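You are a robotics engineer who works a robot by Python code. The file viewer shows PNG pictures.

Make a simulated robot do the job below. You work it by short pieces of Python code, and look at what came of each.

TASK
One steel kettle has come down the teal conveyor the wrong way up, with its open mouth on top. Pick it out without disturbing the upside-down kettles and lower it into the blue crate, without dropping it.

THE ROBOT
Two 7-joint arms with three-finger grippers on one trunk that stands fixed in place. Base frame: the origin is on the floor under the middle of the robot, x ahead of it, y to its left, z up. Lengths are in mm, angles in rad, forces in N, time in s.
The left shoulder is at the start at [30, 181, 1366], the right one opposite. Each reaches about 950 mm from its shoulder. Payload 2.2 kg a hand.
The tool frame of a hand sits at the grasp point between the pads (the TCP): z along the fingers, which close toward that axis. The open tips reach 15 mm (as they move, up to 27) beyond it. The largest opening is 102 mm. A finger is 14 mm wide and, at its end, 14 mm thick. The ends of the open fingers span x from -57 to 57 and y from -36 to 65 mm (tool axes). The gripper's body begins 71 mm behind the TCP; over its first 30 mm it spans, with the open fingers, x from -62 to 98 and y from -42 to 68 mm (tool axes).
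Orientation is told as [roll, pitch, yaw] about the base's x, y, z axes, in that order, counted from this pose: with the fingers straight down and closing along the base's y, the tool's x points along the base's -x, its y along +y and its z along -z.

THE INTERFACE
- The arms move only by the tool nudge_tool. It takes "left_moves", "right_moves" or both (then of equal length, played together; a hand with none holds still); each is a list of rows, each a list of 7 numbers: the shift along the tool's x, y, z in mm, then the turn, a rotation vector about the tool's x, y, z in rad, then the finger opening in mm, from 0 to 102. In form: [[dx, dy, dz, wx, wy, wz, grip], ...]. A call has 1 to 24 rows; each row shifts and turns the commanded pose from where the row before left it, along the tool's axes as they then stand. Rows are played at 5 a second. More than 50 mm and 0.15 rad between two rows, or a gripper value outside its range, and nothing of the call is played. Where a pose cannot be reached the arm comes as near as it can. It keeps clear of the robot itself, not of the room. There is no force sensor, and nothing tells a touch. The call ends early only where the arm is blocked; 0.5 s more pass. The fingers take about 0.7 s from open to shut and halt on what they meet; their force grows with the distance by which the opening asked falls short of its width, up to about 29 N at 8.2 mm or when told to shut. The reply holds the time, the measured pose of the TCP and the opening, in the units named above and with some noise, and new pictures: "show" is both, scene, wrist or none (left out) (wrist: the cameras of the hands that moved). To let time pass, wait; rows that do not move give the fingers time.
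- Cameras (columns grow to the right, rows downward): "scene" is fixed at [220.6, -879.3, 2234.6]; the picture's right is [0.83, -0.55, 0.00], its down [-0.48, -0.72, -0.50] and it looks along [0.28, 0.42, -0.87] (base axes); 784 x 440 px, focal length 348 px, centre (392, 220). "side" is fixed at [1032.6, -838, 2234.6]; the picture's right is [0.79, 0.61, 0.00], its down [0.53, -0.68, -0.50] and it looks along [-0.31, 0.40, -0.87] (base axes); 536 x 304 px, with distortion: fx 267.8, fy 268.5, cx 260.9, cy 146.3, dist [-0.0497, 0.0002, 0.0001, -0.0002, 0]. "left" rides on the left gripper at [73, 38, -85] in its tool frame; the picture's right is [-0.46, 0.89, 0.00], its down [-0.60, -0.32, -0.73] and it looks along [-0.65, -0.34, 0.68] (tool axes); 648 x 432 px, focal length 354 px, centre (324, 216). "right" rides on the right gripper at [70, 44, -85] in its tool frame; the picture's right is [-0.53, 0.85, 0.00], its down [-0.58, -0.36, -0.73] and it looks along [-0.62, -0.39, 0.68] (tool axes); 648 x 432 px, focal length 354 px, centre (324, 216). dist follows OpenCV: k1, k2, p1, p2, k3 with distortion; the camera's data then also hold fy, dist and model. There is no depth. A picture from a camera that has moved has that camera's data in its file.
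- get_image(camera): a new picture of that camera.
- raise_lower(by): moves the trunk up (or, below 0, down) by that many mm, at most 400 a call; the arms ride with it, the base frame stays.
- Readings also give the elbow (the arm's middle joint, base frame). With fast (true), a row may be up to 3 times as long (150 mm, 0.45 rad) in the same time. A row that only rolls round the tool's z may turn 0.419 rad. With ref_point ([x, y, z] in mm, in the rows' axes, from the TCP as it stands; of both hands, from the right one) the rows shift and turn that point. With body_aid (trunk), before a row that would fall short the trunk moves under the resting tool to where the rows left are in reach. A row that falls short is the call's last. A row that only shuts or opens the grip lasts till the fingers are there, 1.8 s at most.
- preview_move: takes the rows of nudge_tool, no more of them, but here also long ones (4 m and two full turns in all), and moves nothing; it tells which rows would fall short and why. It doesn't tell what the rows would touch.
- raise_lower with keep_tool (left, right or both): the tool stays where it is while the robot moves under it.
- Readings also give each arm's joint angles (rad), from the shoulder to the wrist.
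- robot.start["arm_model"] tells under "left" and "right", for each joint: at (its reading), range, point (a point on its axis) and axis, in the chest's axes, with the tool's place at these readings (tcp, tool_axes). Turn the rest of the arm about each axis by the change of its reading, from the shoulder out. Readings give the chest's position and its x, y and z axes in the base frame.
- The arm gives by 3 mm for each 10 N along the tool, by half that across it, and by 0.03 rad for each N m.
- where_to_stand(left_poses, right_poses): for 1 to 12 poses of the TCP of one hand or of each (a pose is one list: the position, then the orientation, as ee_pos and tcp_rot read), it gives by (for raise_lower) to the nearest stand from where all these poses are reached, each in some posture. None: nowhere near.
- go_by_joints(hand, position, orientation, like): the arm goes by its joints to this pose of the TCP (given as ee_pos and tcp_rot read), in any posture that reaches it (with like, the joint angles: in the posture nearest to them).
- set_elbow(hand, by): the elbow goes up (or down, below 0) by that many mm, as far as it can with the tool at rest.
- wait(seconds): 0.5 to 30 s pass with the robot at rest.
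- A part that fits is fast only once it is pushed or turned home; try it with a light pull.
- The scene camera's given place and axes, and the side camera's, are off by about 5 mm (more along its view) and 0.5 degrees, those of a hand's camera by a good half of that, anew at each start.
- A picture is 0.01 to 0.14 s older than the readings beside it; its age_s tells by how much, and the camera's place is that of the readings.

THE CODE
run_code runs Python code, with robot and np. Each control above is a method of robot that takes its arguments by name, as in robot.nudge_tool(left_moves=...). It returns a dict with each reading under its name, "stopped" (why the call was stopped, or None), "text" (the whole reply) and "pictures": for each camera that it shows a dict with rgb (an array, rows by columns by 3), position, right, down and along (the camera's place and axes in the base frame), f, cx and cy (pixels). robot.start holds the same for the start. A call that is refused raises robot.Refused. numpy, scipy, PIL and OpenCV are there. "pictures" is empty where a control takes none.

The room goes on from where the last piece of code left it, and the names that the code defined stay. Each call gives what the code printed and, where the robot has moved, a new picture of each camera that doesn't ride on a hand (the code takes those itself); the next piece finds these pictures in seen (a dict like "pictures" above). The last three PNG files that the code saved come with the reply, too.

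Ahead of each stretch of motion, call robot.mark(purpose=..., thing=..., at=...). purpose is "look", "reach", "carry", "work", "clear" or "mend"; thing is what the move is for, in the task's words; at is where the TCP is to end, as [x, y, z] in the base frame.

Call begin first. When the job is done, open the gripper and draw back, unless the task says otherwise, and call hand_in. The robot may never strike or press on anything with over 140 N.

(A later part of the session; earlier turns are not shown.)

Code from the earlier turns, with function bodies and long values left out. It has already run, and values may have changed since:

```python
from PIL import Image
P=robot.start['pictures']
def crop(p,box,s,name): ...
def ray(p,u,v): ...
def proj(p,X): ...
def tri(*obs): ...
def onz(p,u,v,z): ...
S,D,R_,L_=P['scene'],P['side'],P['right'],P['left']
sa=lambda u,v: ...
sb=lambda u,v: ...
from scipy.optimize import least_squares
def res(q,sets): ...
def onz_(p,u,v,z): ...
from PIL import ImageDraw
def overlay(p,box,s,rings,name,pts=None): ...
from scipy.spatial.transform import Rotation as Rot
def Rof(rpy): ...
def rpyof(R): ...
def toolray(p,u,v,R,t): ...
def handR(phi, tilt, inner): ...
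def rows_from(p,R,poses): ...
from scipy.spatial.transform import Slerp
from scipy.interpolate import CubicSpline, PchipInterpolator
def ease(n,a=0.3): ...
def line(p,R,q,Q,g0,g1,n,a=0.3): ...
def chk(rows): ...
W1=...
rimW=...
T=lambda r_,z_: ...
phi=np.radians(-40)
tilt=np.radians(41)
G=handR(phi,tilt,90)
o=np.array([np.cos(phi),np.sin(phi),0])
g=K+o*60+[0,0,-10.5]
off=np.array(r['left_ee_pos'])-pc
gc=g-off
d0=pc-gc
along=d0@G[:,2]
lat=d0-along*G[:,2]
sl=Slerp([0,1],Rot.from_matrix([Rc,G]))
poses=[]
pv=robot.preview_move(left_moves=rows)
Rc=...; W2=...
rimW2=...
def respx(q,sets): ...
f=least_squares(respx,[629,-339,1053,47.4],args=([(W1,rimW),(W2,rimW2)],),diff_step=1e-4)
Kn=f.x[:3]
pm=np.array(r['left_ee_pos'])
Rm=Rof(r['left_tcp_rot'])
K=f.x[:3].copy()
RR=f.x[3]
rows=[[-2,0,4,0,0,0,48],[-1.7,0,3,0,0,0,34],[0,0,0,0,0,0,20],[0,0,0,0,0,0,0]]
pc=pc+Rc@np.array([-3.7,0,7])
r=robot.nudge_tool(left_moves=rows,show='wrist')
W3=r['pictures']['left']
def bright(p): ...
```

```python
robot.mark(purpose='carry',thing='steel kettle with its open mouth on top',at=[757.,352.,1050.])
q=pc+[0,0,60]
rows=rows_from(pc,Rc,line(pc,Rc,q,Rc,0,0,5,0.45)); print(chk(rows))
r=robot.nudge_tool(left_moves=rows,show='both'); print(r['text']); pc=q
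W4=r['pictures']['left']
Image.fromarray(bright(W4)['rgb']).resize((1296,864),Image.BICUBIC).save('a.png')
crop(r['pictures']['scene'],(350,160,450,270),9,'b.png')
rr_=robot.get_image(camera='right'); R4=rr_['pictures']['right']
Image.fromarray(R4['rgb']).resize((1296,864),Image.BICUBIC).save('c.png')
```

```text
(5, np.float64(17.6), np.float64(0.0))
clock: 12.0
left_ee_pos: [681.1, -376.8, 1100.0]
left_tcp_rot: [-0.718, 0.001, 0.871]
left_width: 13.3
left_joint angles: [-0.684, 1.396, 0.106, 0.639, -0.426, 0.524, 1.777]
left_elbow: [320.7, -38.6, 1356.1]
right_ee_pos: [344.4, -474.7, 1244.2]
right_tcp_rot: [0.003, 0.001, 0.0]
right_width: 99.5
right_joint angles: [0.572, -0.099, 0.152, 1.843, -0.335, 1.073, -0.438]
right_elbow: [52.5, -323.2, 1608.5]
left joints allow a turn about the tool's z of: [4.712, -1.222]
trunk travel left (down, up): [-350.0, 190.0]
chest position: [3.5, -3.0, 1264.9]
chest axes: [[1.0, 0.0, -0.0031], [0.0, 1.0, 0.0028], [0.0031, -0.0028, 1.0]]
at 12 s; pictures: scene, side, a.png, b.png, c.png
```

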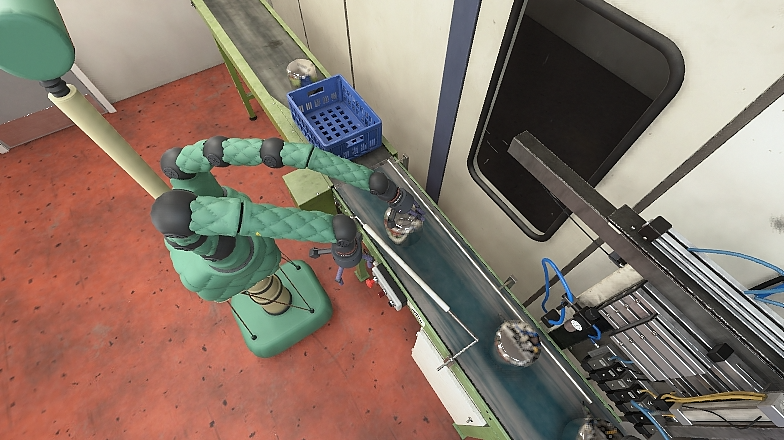

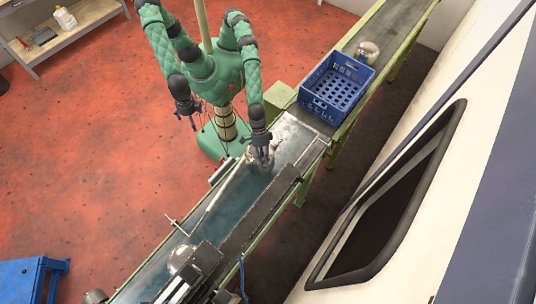

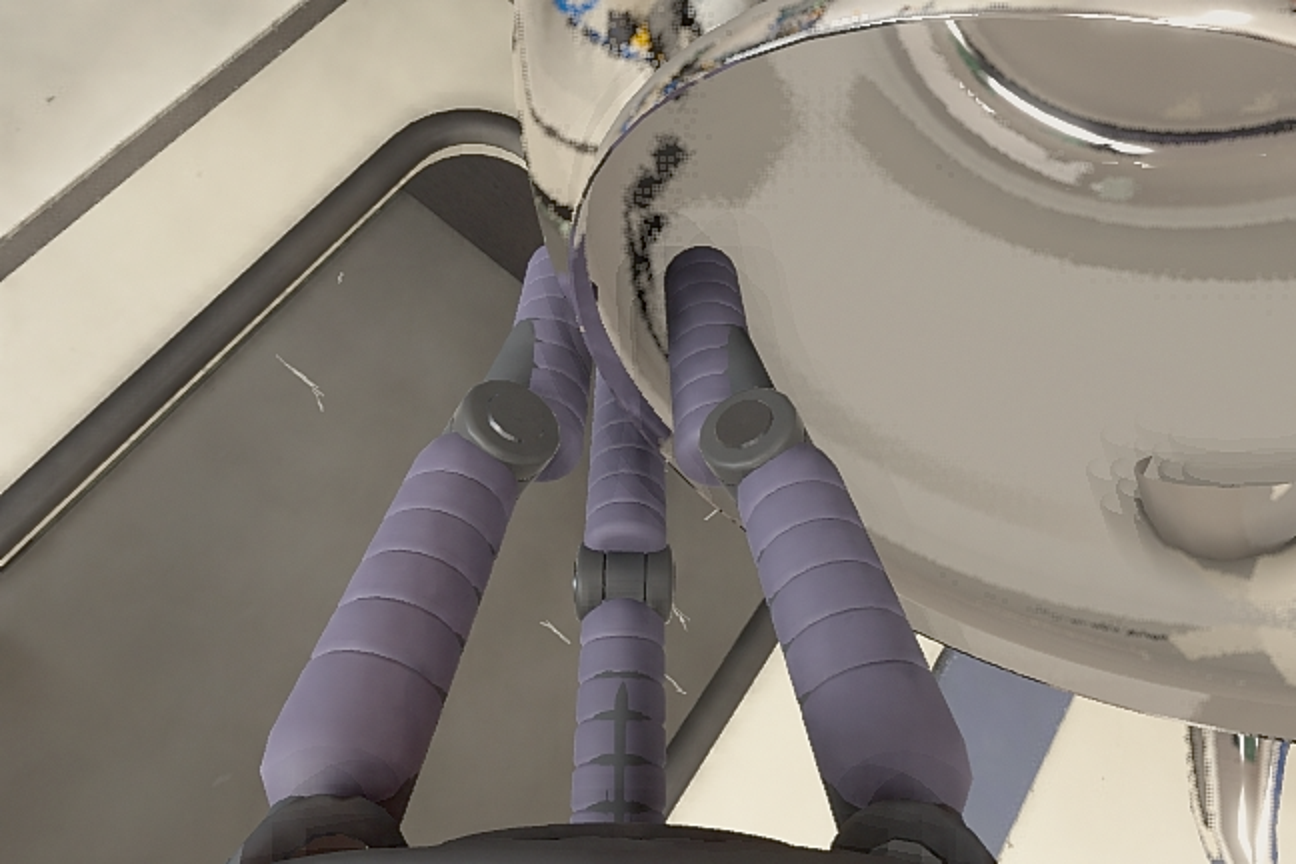

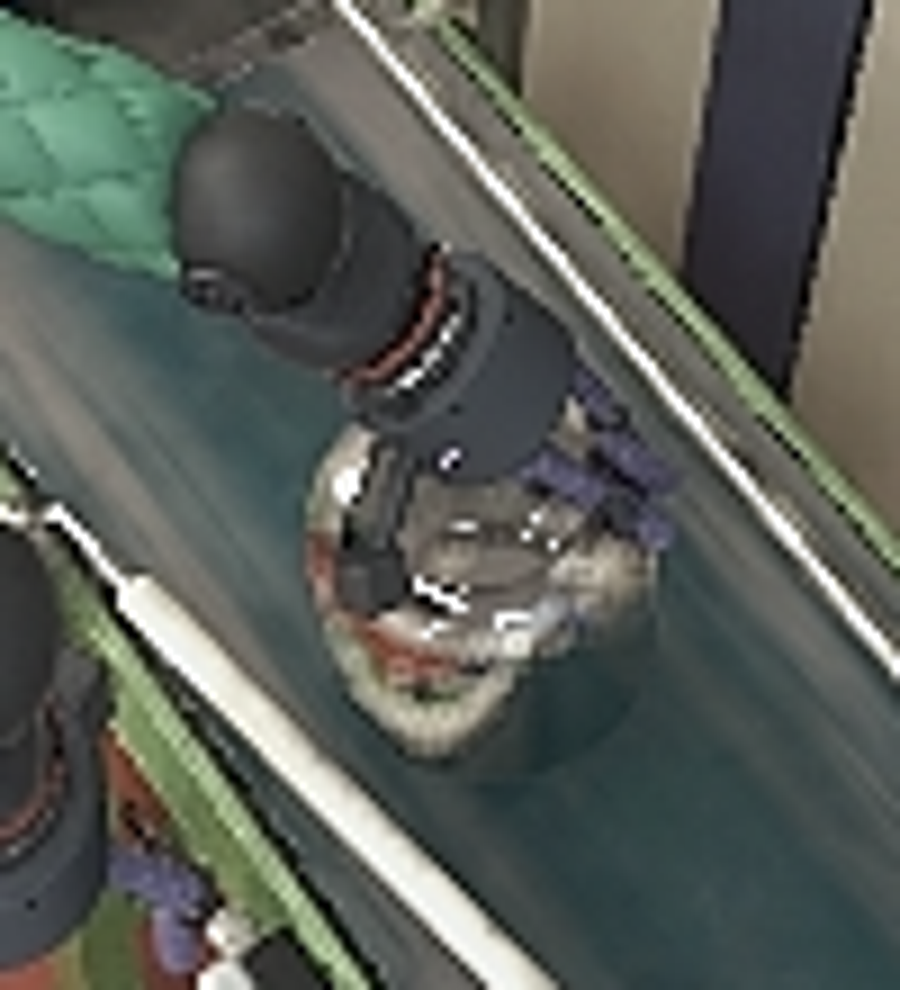

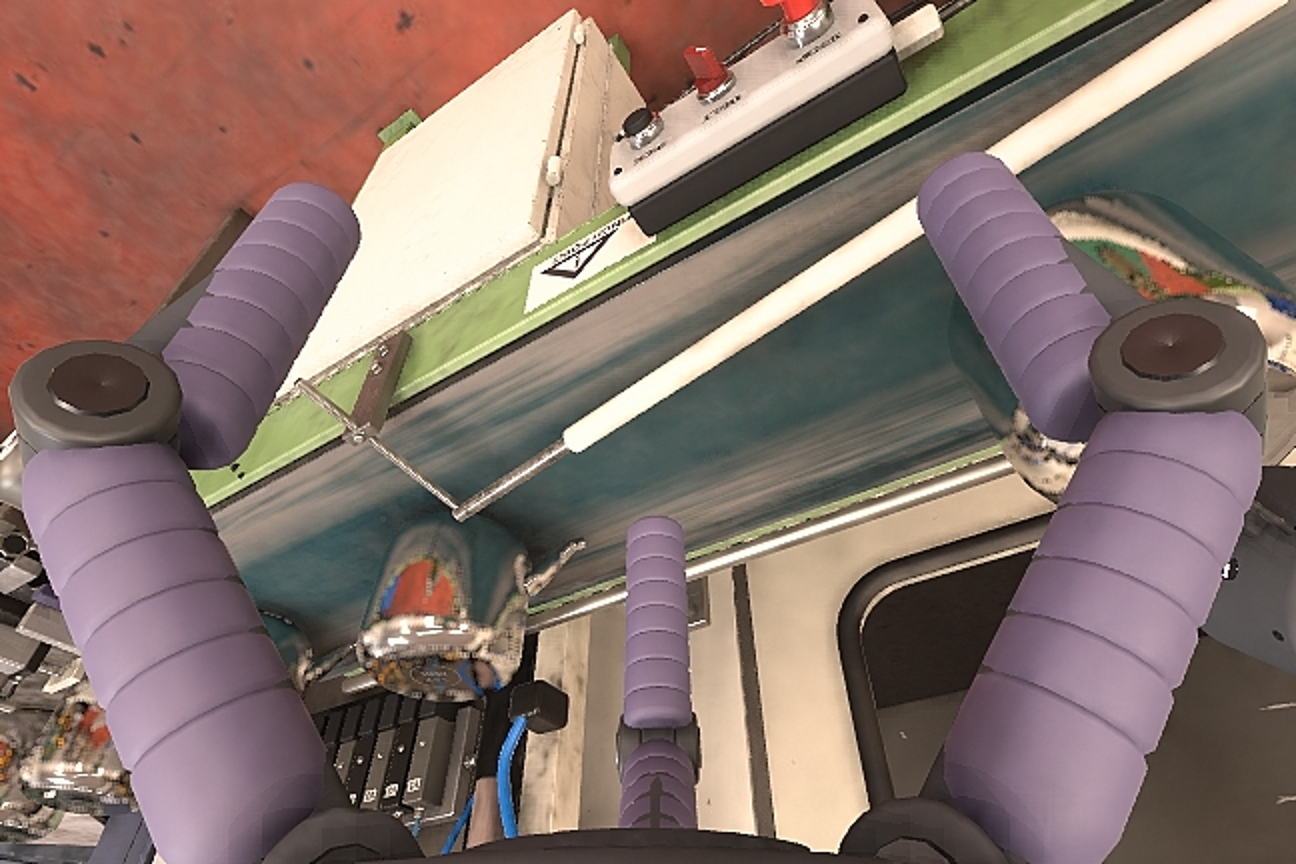

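```python
rimW4=[(u/2,v/2) for u,v in [(1290,42),(1200,26),(1100,17),(1000,15),(900,22),(800,42),(720,70),(660,103),(615,148),(585,200),(577,260),(588,325),(615,385),(660,450),(710,505),(930,638),(1000,668),(1100,702),(1200,727),(1285,740)]]
def ring(q,rad,n=1500):
    Rk=Rot.from_rotvec([q[3],q[4],0]).as_matrix(); t=np.linspace(0,2*np.pi,n)
    return q[:3]+(Rk@np.array([rad*np.cos(t),rad*np.sin(t),0*t])).T,Rk
def fitrim(p,pts,q0,rad=None):
    rad=rad or RR
    def rs(q):
        Rk=Rot.from_rotvec([q[3],q[4],0]).as_matrix(); n=Rk[:,2]; C,_=ring(q,rad); out=[]
        for u,v in pts:
            oo,dd=ray(p,u,v); X=oo+dd*((q[:3]-oo)@n)/(dd@n); e=X-q[:3]; le=np.linalg.norm(e); e/=le
            tg=np.cross(n,e); m=np.cross(tg,dd); m/=np.linalg.norm(m)
            out.append((le-rad)*abs(m@e)/np.linalg.norm(X-oo)*354)
        return out
    f=least_squares(rs,q0,x_scale=[1,1,1,.02,.02]); return f.x,np.abs(f.fun).mean()
q2,e2=fitrim(W2,rimW2,[634,-339,1050,0,0]); print('standing',q2.round(3),e2)
q4,e4=fitrim(W4,rimW4,[637,-341,1100,0,0]); print('held',q4.round(3),e4)
n4=ring(q4,RR)[1][:,2]; print(n4,np.degrees(np.arccos(n4[2])),n4@o,n4@np.cross([0,0,1],o))
n2=ring(q2,RR)[1][:,2]; print(n2)
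def drawk(p,q,name,box,s,H=143):
    im=Image.fromarray(p['rgb']).crop(box); im=im.resize((im.width*s,im.height*s),Image.BICUBIC); d=ImageDraw.Draw(im)
    n=ring(q,RR)[1][:,2]
    for dz,rad,c in [(0,RR,'red'),(-30,72,'yellow'),(-H+15,75,'cyan'),(-H,63,'white')]:
        qq=q.copy(); qq[:3]+=n*dz; uv=(proj(p,ring(qq,rad,200)[0])-box[:2])*s; d.line([tuple(a) for a in uv],fill=c)
    im.save(name)
drawk(bright(W4),q4,'a.png',(0,0,648,432),2)
drawk(r['pictures']['scene'],q4,'b.png',(350,160,450,270),9)
drawk(R4,q4,'c.png',(440,60,648,290),5)
```

```text
standing [ 6.343910e+02 -3.380570e+02  1.049609e+03 -2.000000e-03 -1.900000e-02] 0.7195190403573734
held [ 6.349230e+02 -3.453630e+02  1.102124e+03 -4.700000e-02 -9.200000e-02] 0.6188231343791336
[-0.09152998  0.04698388  0.99469331] 5.905297925723355 -0.10031669166333147 -0.02284259934023144
[-0.01937783  0.00189115  0.99981044]
at 12 s; pictures: a.png, b.png, c.png
```

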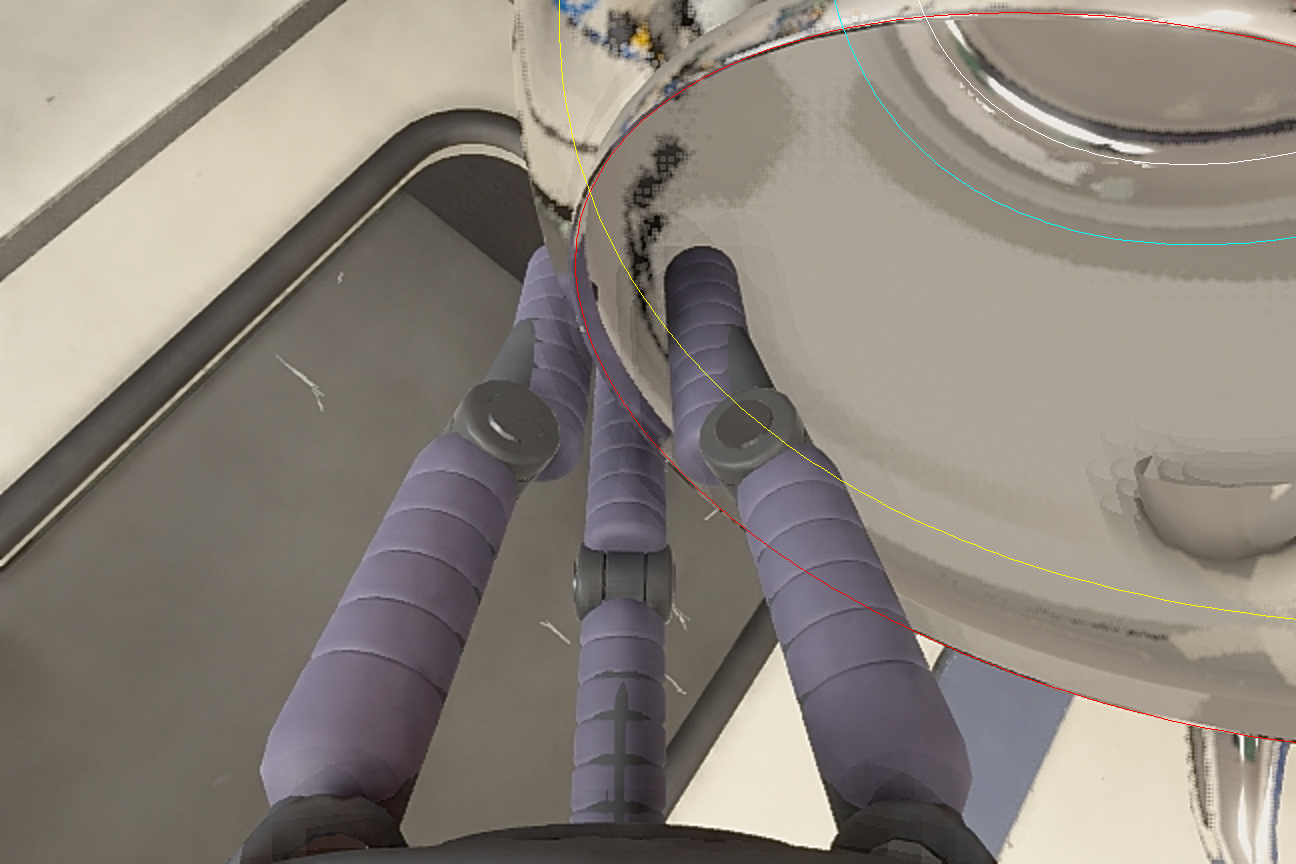

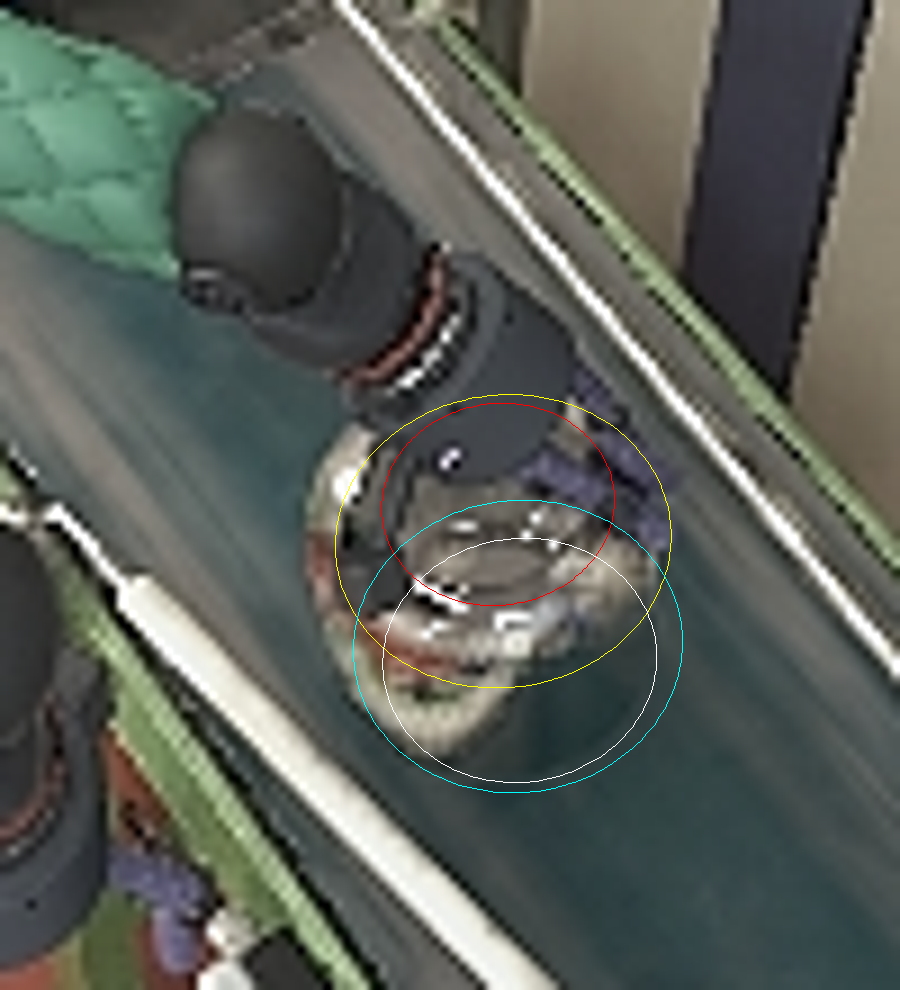

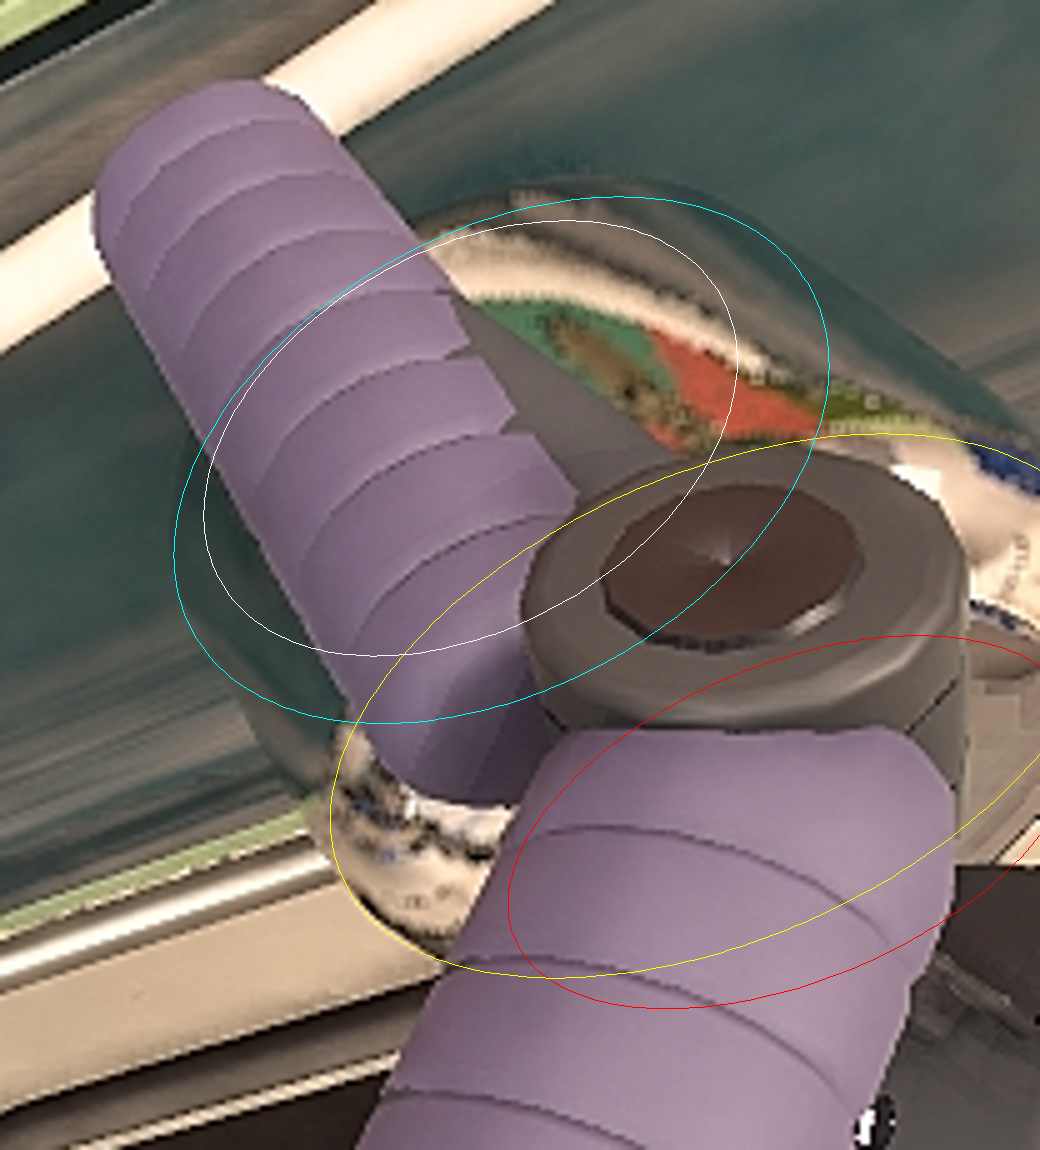

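```python
print('hole far,+y',tri(sa(340,340),sb(875,350),(L_,531,52)))
print('hole far,+y-1',tri(sa(361,362),sb(857,373),(L_,502.5,65)))
print('hole far,+y-3',tri(sa(401,412),sb(819,422),(L_,450,88.5)))
print('hole far,+y-4',tri(sa(422,437),sb(799,447),(L_,425,99)))
print('hole 2,+y',tri(sa(300,356),sb(837,327),(L_,528.5,23.5)))
print('hole 2,+y-4',tri(sa(379,455),sb(759,425),(L_,416.5,75)))
for a in [(sa(340,340),sb(875,350)),(sa(340,340),(L_,531,52)),(sb(875,350),(L_,531,52))]: print(tri(*a))
crop(P['scene'],(320,130,420,200),12,'a.png')
crop(P['side'],(275,95,345,160),14,'b.png')
crop(P['left'],(170,0,360,230),5,'c.png')
```

```text
hole far,+y (array([784. , 479.9, 923.8]), [7.2, 8.3, 9.8])
hole far,+y-1 (array([784.4, 436.9, 925.8]), [6.6, 7.9, 9.8])
hole far,+y-3 (array([784.3, 352.5, 925.1]), [6.1, 7.7, 8.2])
hole far,+y-4 (array([783.9, 310. , 925.3]), [5.8, 7.6, 8.2])
hole 2,+y (array([735.8, 479.1, 927.7]), [6.8, 8.9, 10.0])
hole 2,+y-4 (array([735.2, 310. , 926.5]), [7.3, 8.7, 8.4])
(array([788.1, 503.1, 907.4]), [1.8, 1.8])
(array([769.8, 466.2, 942.3]), [3.7, 3.7])
(array([787.1, 478.7, 919.6]), [8.2, 8.2])
at 12 s; pictures: a.png, b.png, c.png
```

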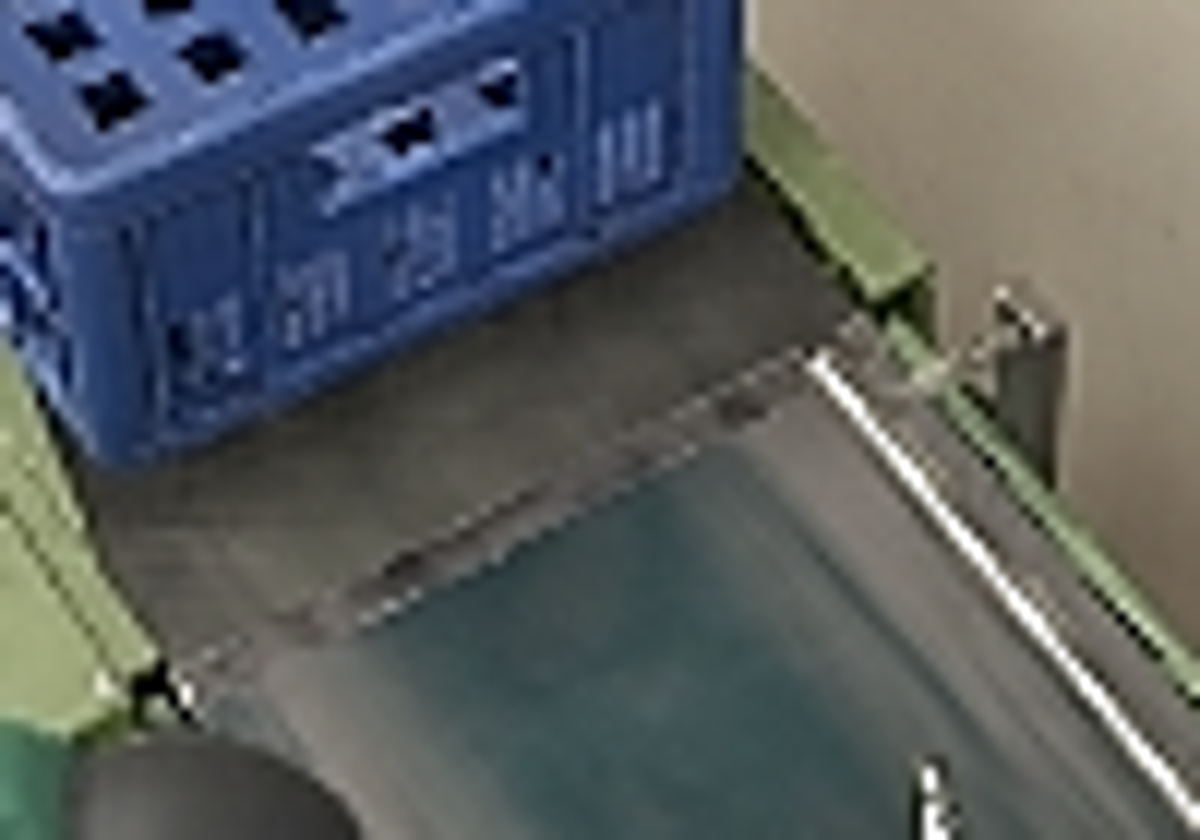

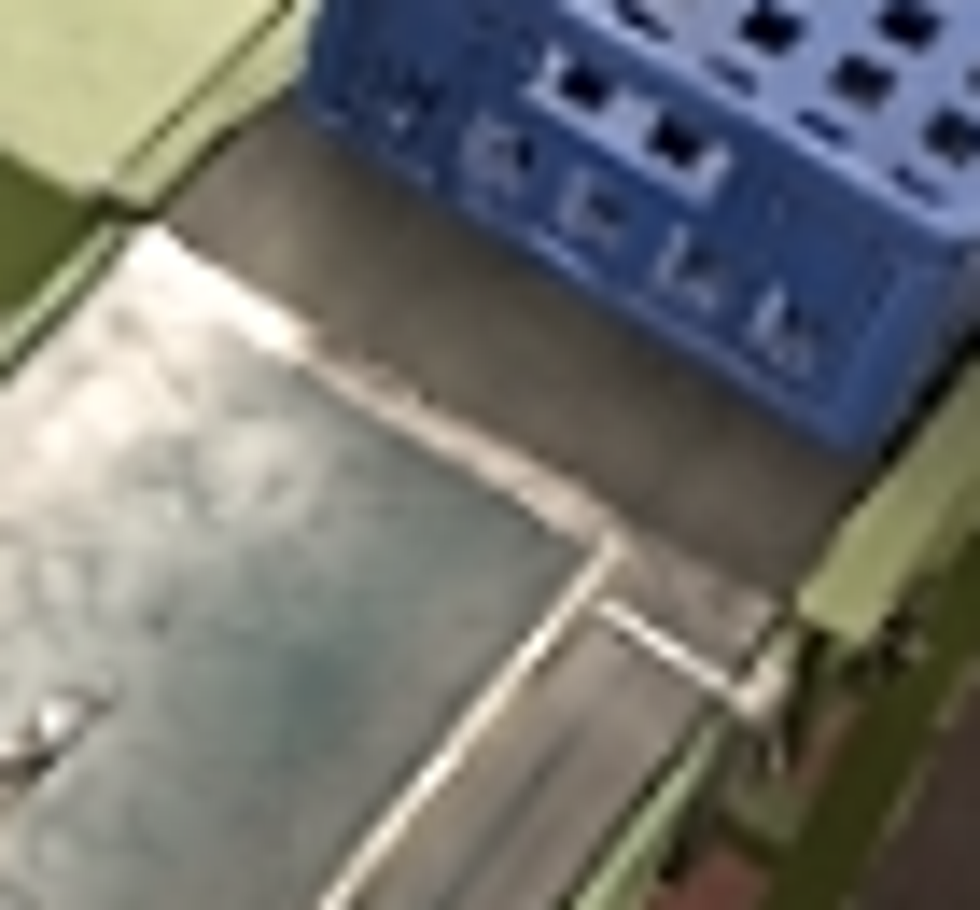

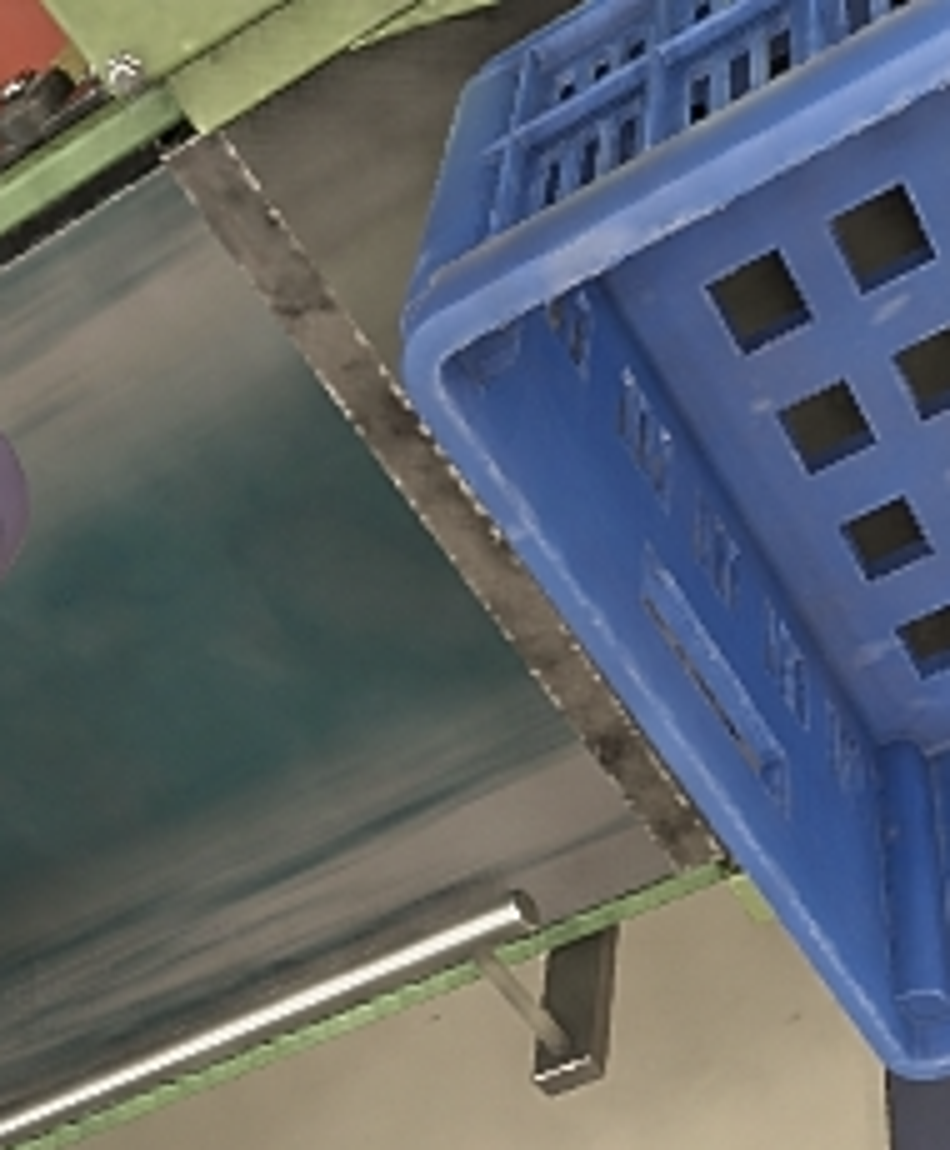

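```python
pm=np.array(r['left_ee_pos']); Rm=Rof(r['left_tcp_rot']); off=pm-pc; print(off)
k0=q4[:3].copy(); kt=Rc.T@(k0-pm)   # rim centre in the tool frame
ntrue=n4-(n2-[0,0,1])*0.5; ntrue/=np.linalg.norm(ntrue)
ax=np.cross(ntrue,[0,0,1]); lev=ax/np.linalg.norm(ax)*np.arcsin(np.linalg.norm(ax)); print(np.degrees(np.linalg.norm(lev)))
way=np.array([k0,[637,-325,1165],[648,-225,1240],[672,0,1278],[692,220,1275],[697,312,1245],[697,335,1190]])
u=np.r_[0,np.cumsum(np.linalg.norm(np.diff(way,axis=0),axis=1))]
cs=CubicSpline(u,way,bc_type='natural'); uu=np.linspace(0,u[-1],1000); pts=cs(uu); sarc=np.r_[0,np.cumsum(np.linalg.norm(np.diff(pts,axis=0),axis=1))]
poses=[]; ks=[]
for s in ease(24,0.22):
    k=cs(np.interp(s*sarc[-1],sarc,uu)); fy=np.clip((k[1]-k0[1])/(335-k0[1]),0,1)
    Q=Rot.from_rotvec([0,0,np.radians(47)*fy]).as_matrix()@Rot.from_rotvec(lev*min(1,s*1.3)).as_matrix()@Rc
    poses.append((k-Q@kt-off,Q,0)); ks.append(k)
print(np.array(ks).round(0))
rows=rows_from(pc,Rc,poses); print(chk(rows))
pe,Re,_=poses[-1]
pv=robot.preview_move(left_moves=rows); print(pv['text'])
pv2=robot.preview_move(left_moves=rows_from(pc,Rc,poses[1::2]+[(pe-[0,0,145],Re,0)])); print(pv2['text'], pe-[0,0,133])
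```

```text
[1.11901888 0.5249391  1.75228803]
5.392368060052301
[[ 635. -344. 1108.]
 [ 635. -340. 1125.]
 [ 636. -332. 1150.]
 [ 638. -315. 1180.]
 [ 641. -287. 1207.]
 [ 645. -253. 1227.]
 [ 649. -217. 1243.]
 [ 653. -179. 1255.]
 [ 657. -140. 1264.]
 [ 661. -101. 1270.]
 [ 666.  -62. 1274.]
 [ 670.  -22. 1277.]
 [ 674.   18. 1279.]
 [ 678.   57. 1280.]
 [ 682.   97. 1280.]
 [ 685.  137. 1280.]
 [ 689.  176. 1278.]
 [ 692.  216. 1275.]
 [ 694.  256. 1271.]
 [ 696.  293. 1260.]
 [ 697.  318. 1237.]
 [ 697.  329. 1212.]
 [ 697.  333. 1196.]
 [ 697.  335. 1190.]]
(24, np.float64(42.5), np.float64(0.048))
every row is in reach
every row is in reach [ 749.94007335  346.67196682 1047.9023843 ]
at 12 s; pictures: scene, side
```

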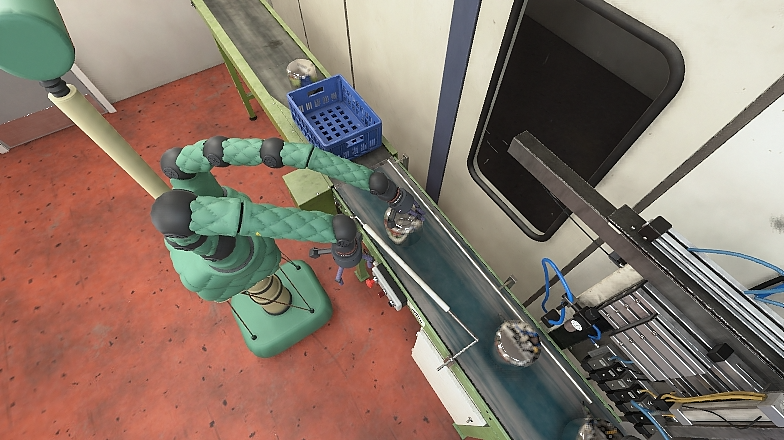

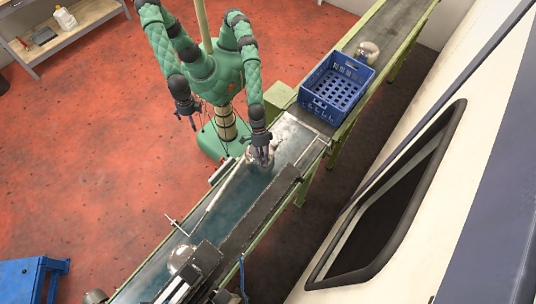

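```python
robot.mark(purpose='carry',thing='steel kettle into the blue crate',at=[750.,347.,1049.])
r=robot.nudge_tool(left_moves=rows,show='both'); print(r['text']); pc,Rc=pe.copy(),Re.copy()
W5=r['pictures']['left']
pm5=np.array(r['left_ee_pos']); Rm5=Rof(r['left_tcp_rot'])
def carry_q(q,pa,Ra,pb,Rb):
    n=Rb@Ra.T@ring(q,RR)[1][:,2]; a=np.cross([0,0,1],n); a=a/np.linalg.norm(a)*np.arcsin(np.linalg.norm(a))
    return np.r_[pb+Rb@Ra.T@(q[:3]-pa),a[:2]]
q5=carry_q(q4,pm,Rm,pm5,Rm5); print(q5)
drawk(bright(W5),q5,'a.png',(0,0,648,432),2)
crop(r['pictures']['scene'],(270,50,400,180),8,'b.png')
crop(r['pictures']['side'],(285,25,390,135),9,'c.png')
```

```text
clock: 17.5
left_ee_pos: [748.7, 348.2, 1183.2]
left_tcp_rot: [-0.626, 0.018, 1.693]
left_width: 13.3
left_joint angles: [0.183, 0.618, 0.108, 1.283, -0.503, 0.469, 1.772]
left_elbow: [287.1, 316.7, 1496.9]
right_ee_pos: [344.4, -473.0, 1244.5]
right_tcp_rot: [0.001, 0.001, 0.0]
right_width: 99.5
right_joint angles: [0.576, -0.098, 0.147, 1.836, -0.33, 1.082, -0.447]
right_elbow: [55.8, -323.8, 1606.9]
left joints allow a turn about the tool's z of: [4.712, -1.222]
trunk travel left (down, up): [-350.0, 190.0]
chest position: [4.7, 0.2, 1260.5]
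chest axes: [[1.0, 0.0, -0.0031], [0.0, 1.0, 0.0001], [0.0031, -0.0001, 1.0]]
[ 6.94647671e+02  3.35955681e+02  1.19051616e+03  6.99544368e-03
 -7.67853498e-03]
Traceback (most recent call last):
  File "code21", line 12, in <module>
    crop(r['pictures']['side'],(285,25,390,135),9,'c.png')
         ~~~~~~~~~~~~~^^^^^^^^
KeyError: 'side'
at 18 s; pictures: scene, side, a.png, b.png
```

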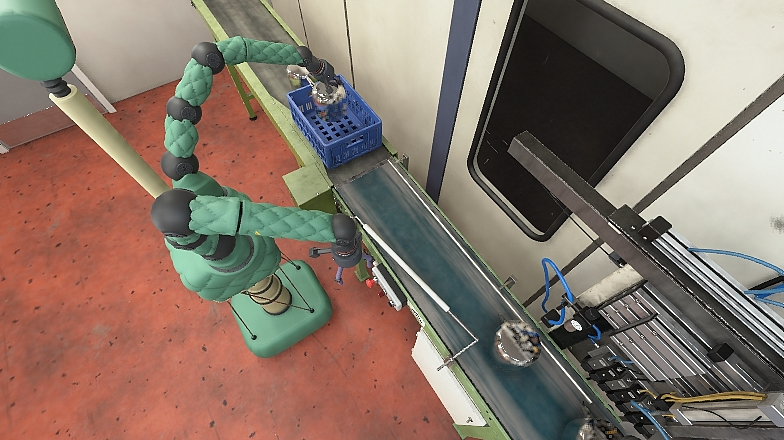

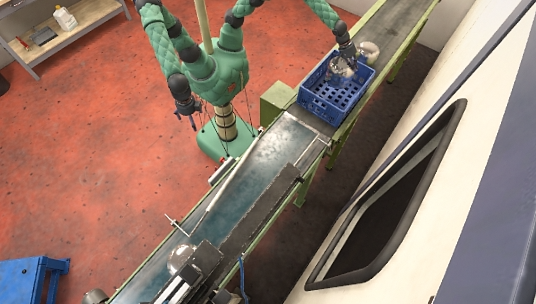

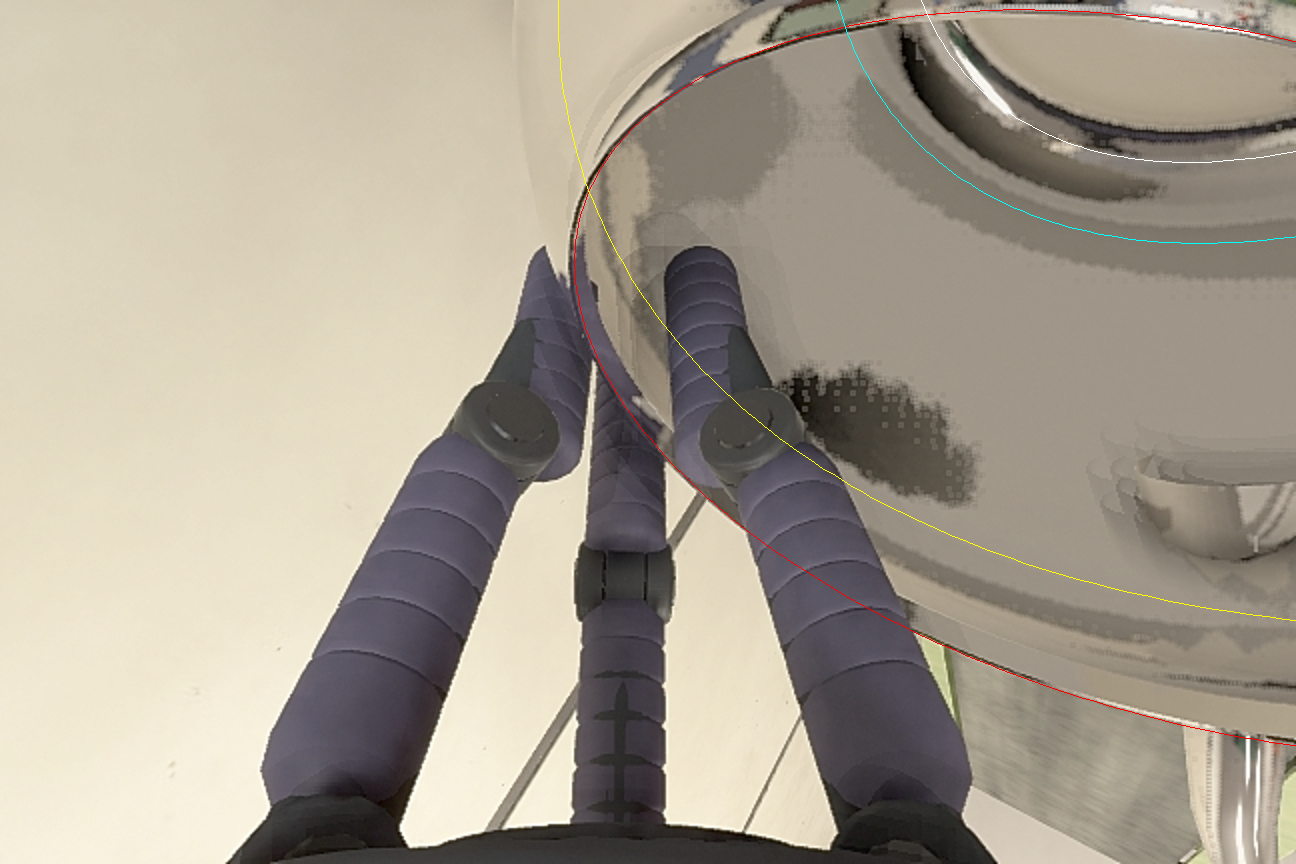

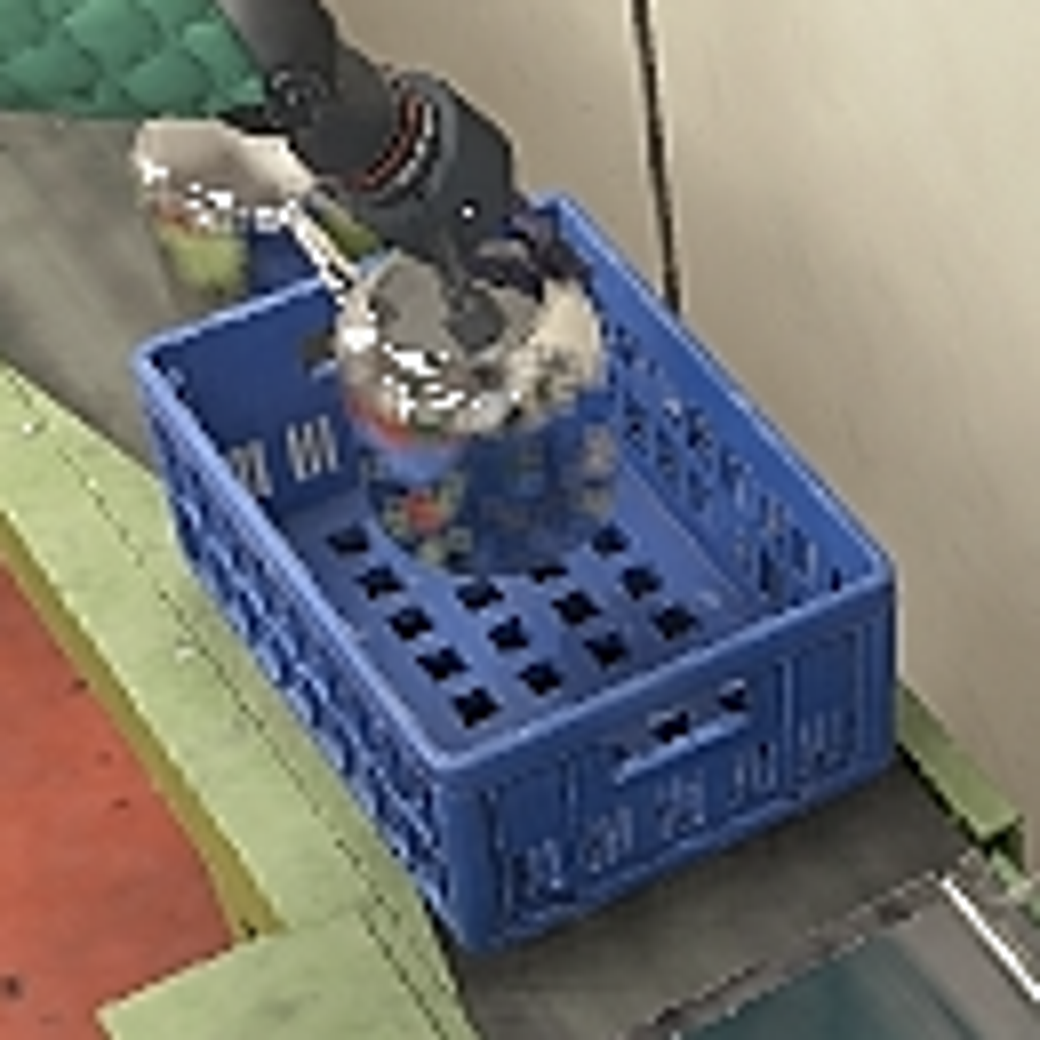

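```python
robot.mark(purpose='carry',thing='steel kettle into the blue crate',at=[749.,348.,1049.])
rows=[]; poses=[]; zz=0
for dz in [8,18,24,24,20,15,10,7,4,3,2]:
    zz+=dz; poses.append((pc-[0,0,zz],Rc,0))
rows=rows_from(pc,Rc,poses); print(zz)
r=robot.nudge_tool(left_moves=rows,show='both'); print(r['text']); pc=poses[-1][0]
W6=r['pictures']['left']
pm6=np.array(r['left_ee_pos']); Rm6=Rof(r['left_tcp_rot']); print('off',pm5-pe,pm6-pc)
q6=carry_q(q4,pm,Rm,pm6,Rm6); print(q6)
drawk(bright(W6),q6,'a.png',(0,0,648,432),2)
crop(r['pictures']['scene'],(270,50,400,180),8,'b.png')
```

```text
135
clock: 20.0
left_ee_pos: [750.3, 348.0, 1058.9]
left_tcp_rot: [-0.612, 0.016, 1.693]
left_width: 13.2
left_joint angles: [0.253, 0.747, 0.225, 1.223, -0.658, 0.298, 1.902]
left_elbow: [324.6, 325.7, 1431.3]
right_ee_pos: [341.8, -473.8, 1244.9]
right_tcp_rot: [0.003, 0.001, 0.0]
right_width: 99.5
right_joint angles: [0.576, -0.096, 0.147, 1.834, -0.332, 1.082, -0.445]
right_elbow: [56.0, -326.7, 1606.2]
left joints allow a turn about the tool's z of: [5.061, -1.222]
trunk travel left (down, up): [-350.0, 190.0]
chest position: [2.0, -1.1, 1261.6]
chest axes: [[1.0, 0.0, -0.0019], [0.0, 1.0, 0.0009], [0.0019, -0.0009, 1.0]]
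off [-1.24007335  1.52803318  2.2976157 ] [ 0.35992665  1.32803318 12.9976157 ]
[6.96353564e+02 3.35766388e+02 1.06697617e+03 7.27398011e-03
 6.45691066e-03]
at 20 s; pictures: scene, side, a.png, b.png
```

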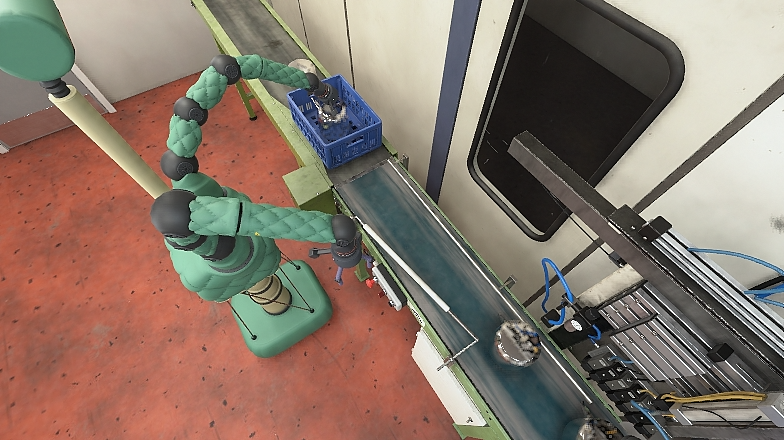

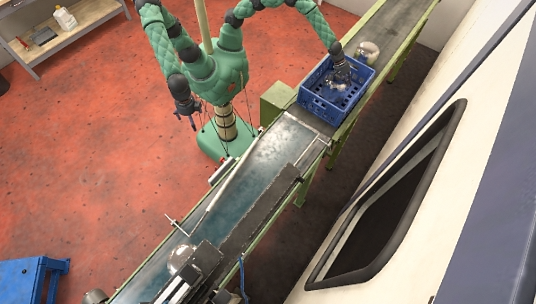

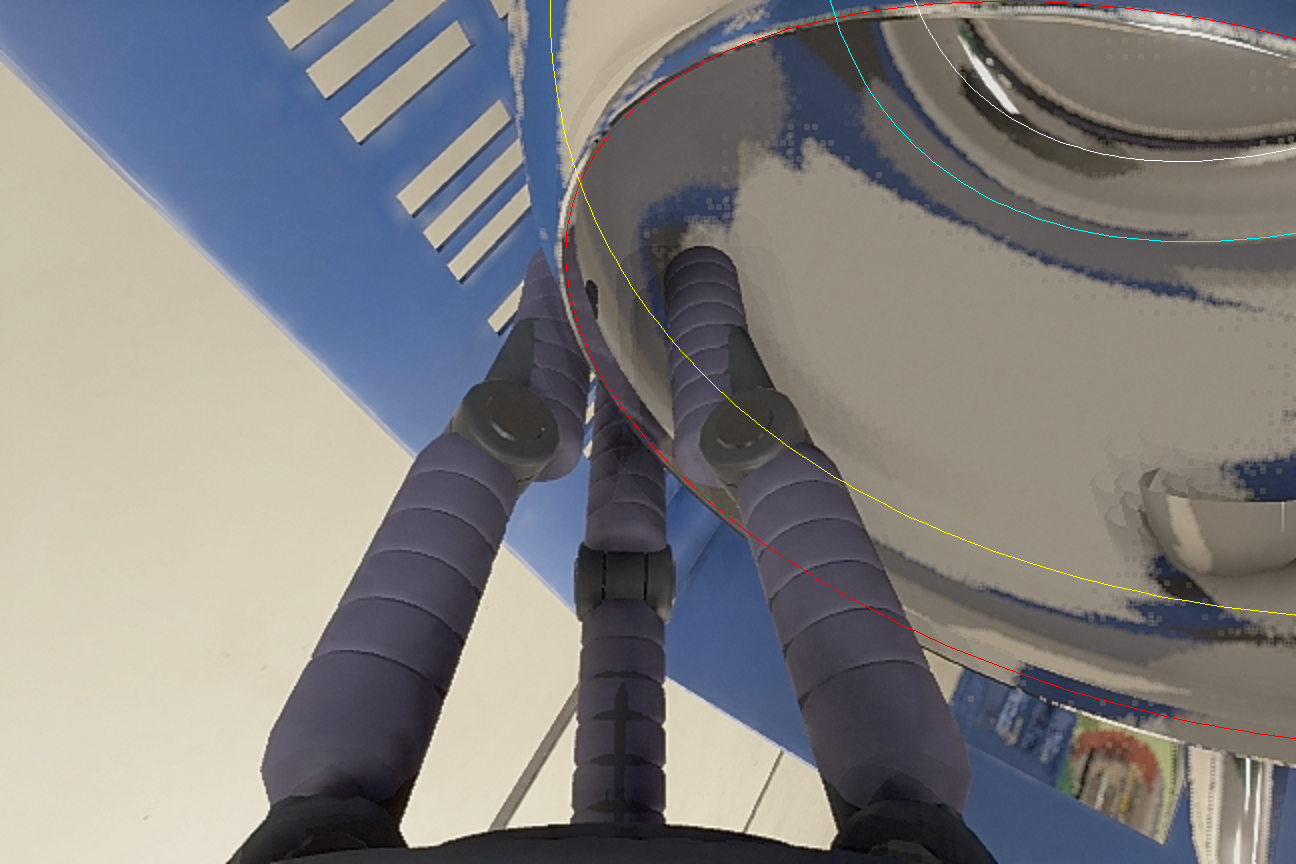

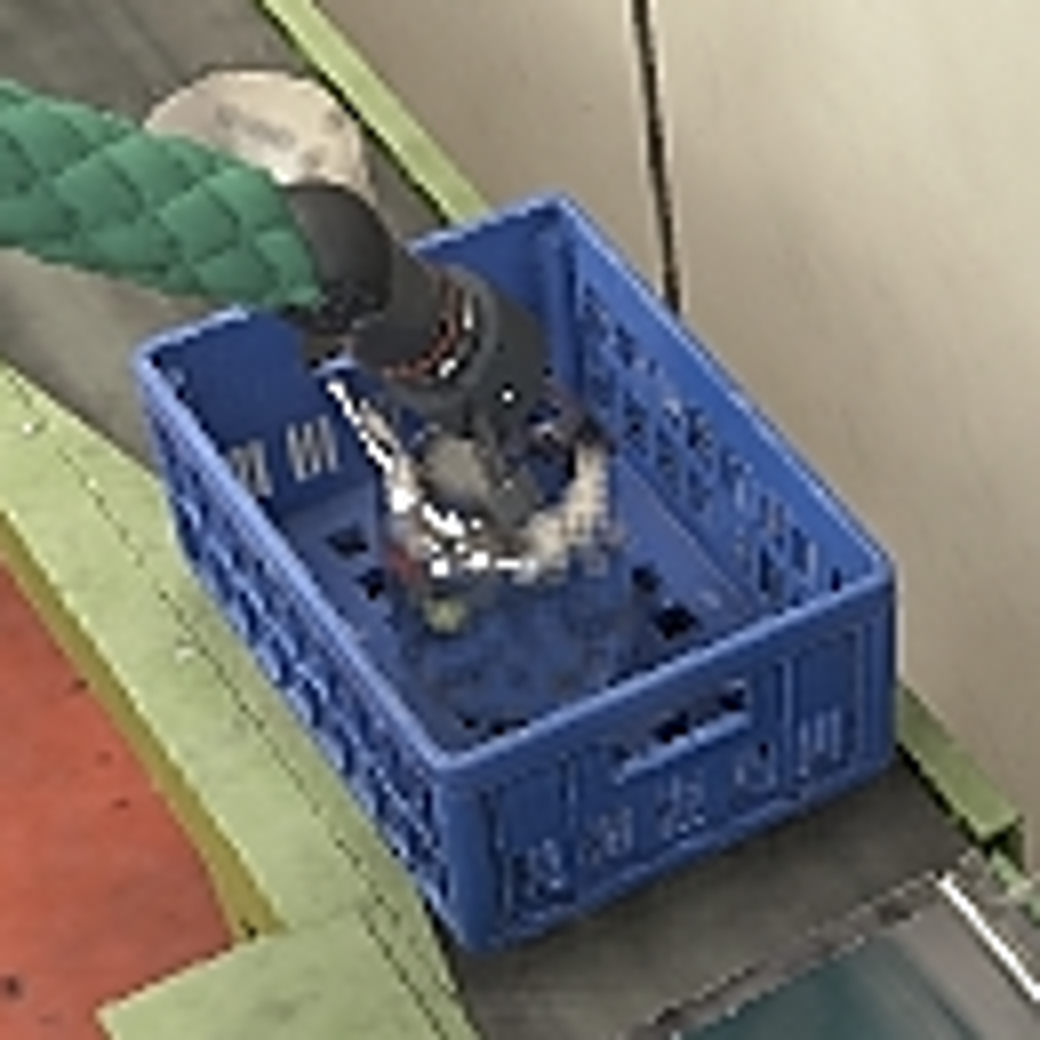

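```python
robot.mark(purpose='clear',thing='steel kettle in the blue crate',at=[600.,330.,1290.])
q=pc+[0,0,9]
rows=rows_from(pc,Rc,[(q,Rc,0),(q,Rc,52)])
r=robot.nudge_tool(left_moves=rows,show='wrist'); print(r['text']); pc=q
W7=r['pictures']['left']
drawk(bright(W7),q6,'a.png',(0,0,648,432),2)
```

```text
clock: 21.9
left_ee_pos: [748.3, 348.2, 1057.9]
left_tcp_rot: [-0.626, 0.021, 1.692]
left_width: 49.6
left_joint angles: [0.253, 0.728, 0.25, 1.232, -0.688, 0.274, 1.936]
left_elbow: [322.9, 326.6, 1435.9]
right_ee_pos: [344.0, -473.4, 1244.9]
right_tcp_rot: [0.001, 0.001, 0.0]
right_width: 99.5
right_joint angles: [0.576, -0.098, 0.147, 1.836, -0.33, 1.084, -0.445]
right_elbow: [52.7, -320.7, 1607.1]
left joints allow a turn about the tool's z of: [5.061, -1.222]
trunk travel left (down, up): [-350.0, 190.0]
chest position: [2.9, -0.5, 1260.6]
chest axes: [[1.0, 0.0, -0.0029], [0.0, 1.0, 0.0003], [0.0029, -0.0003, 1.0]]
at 22 s; pictures: scene, side, a.png
```

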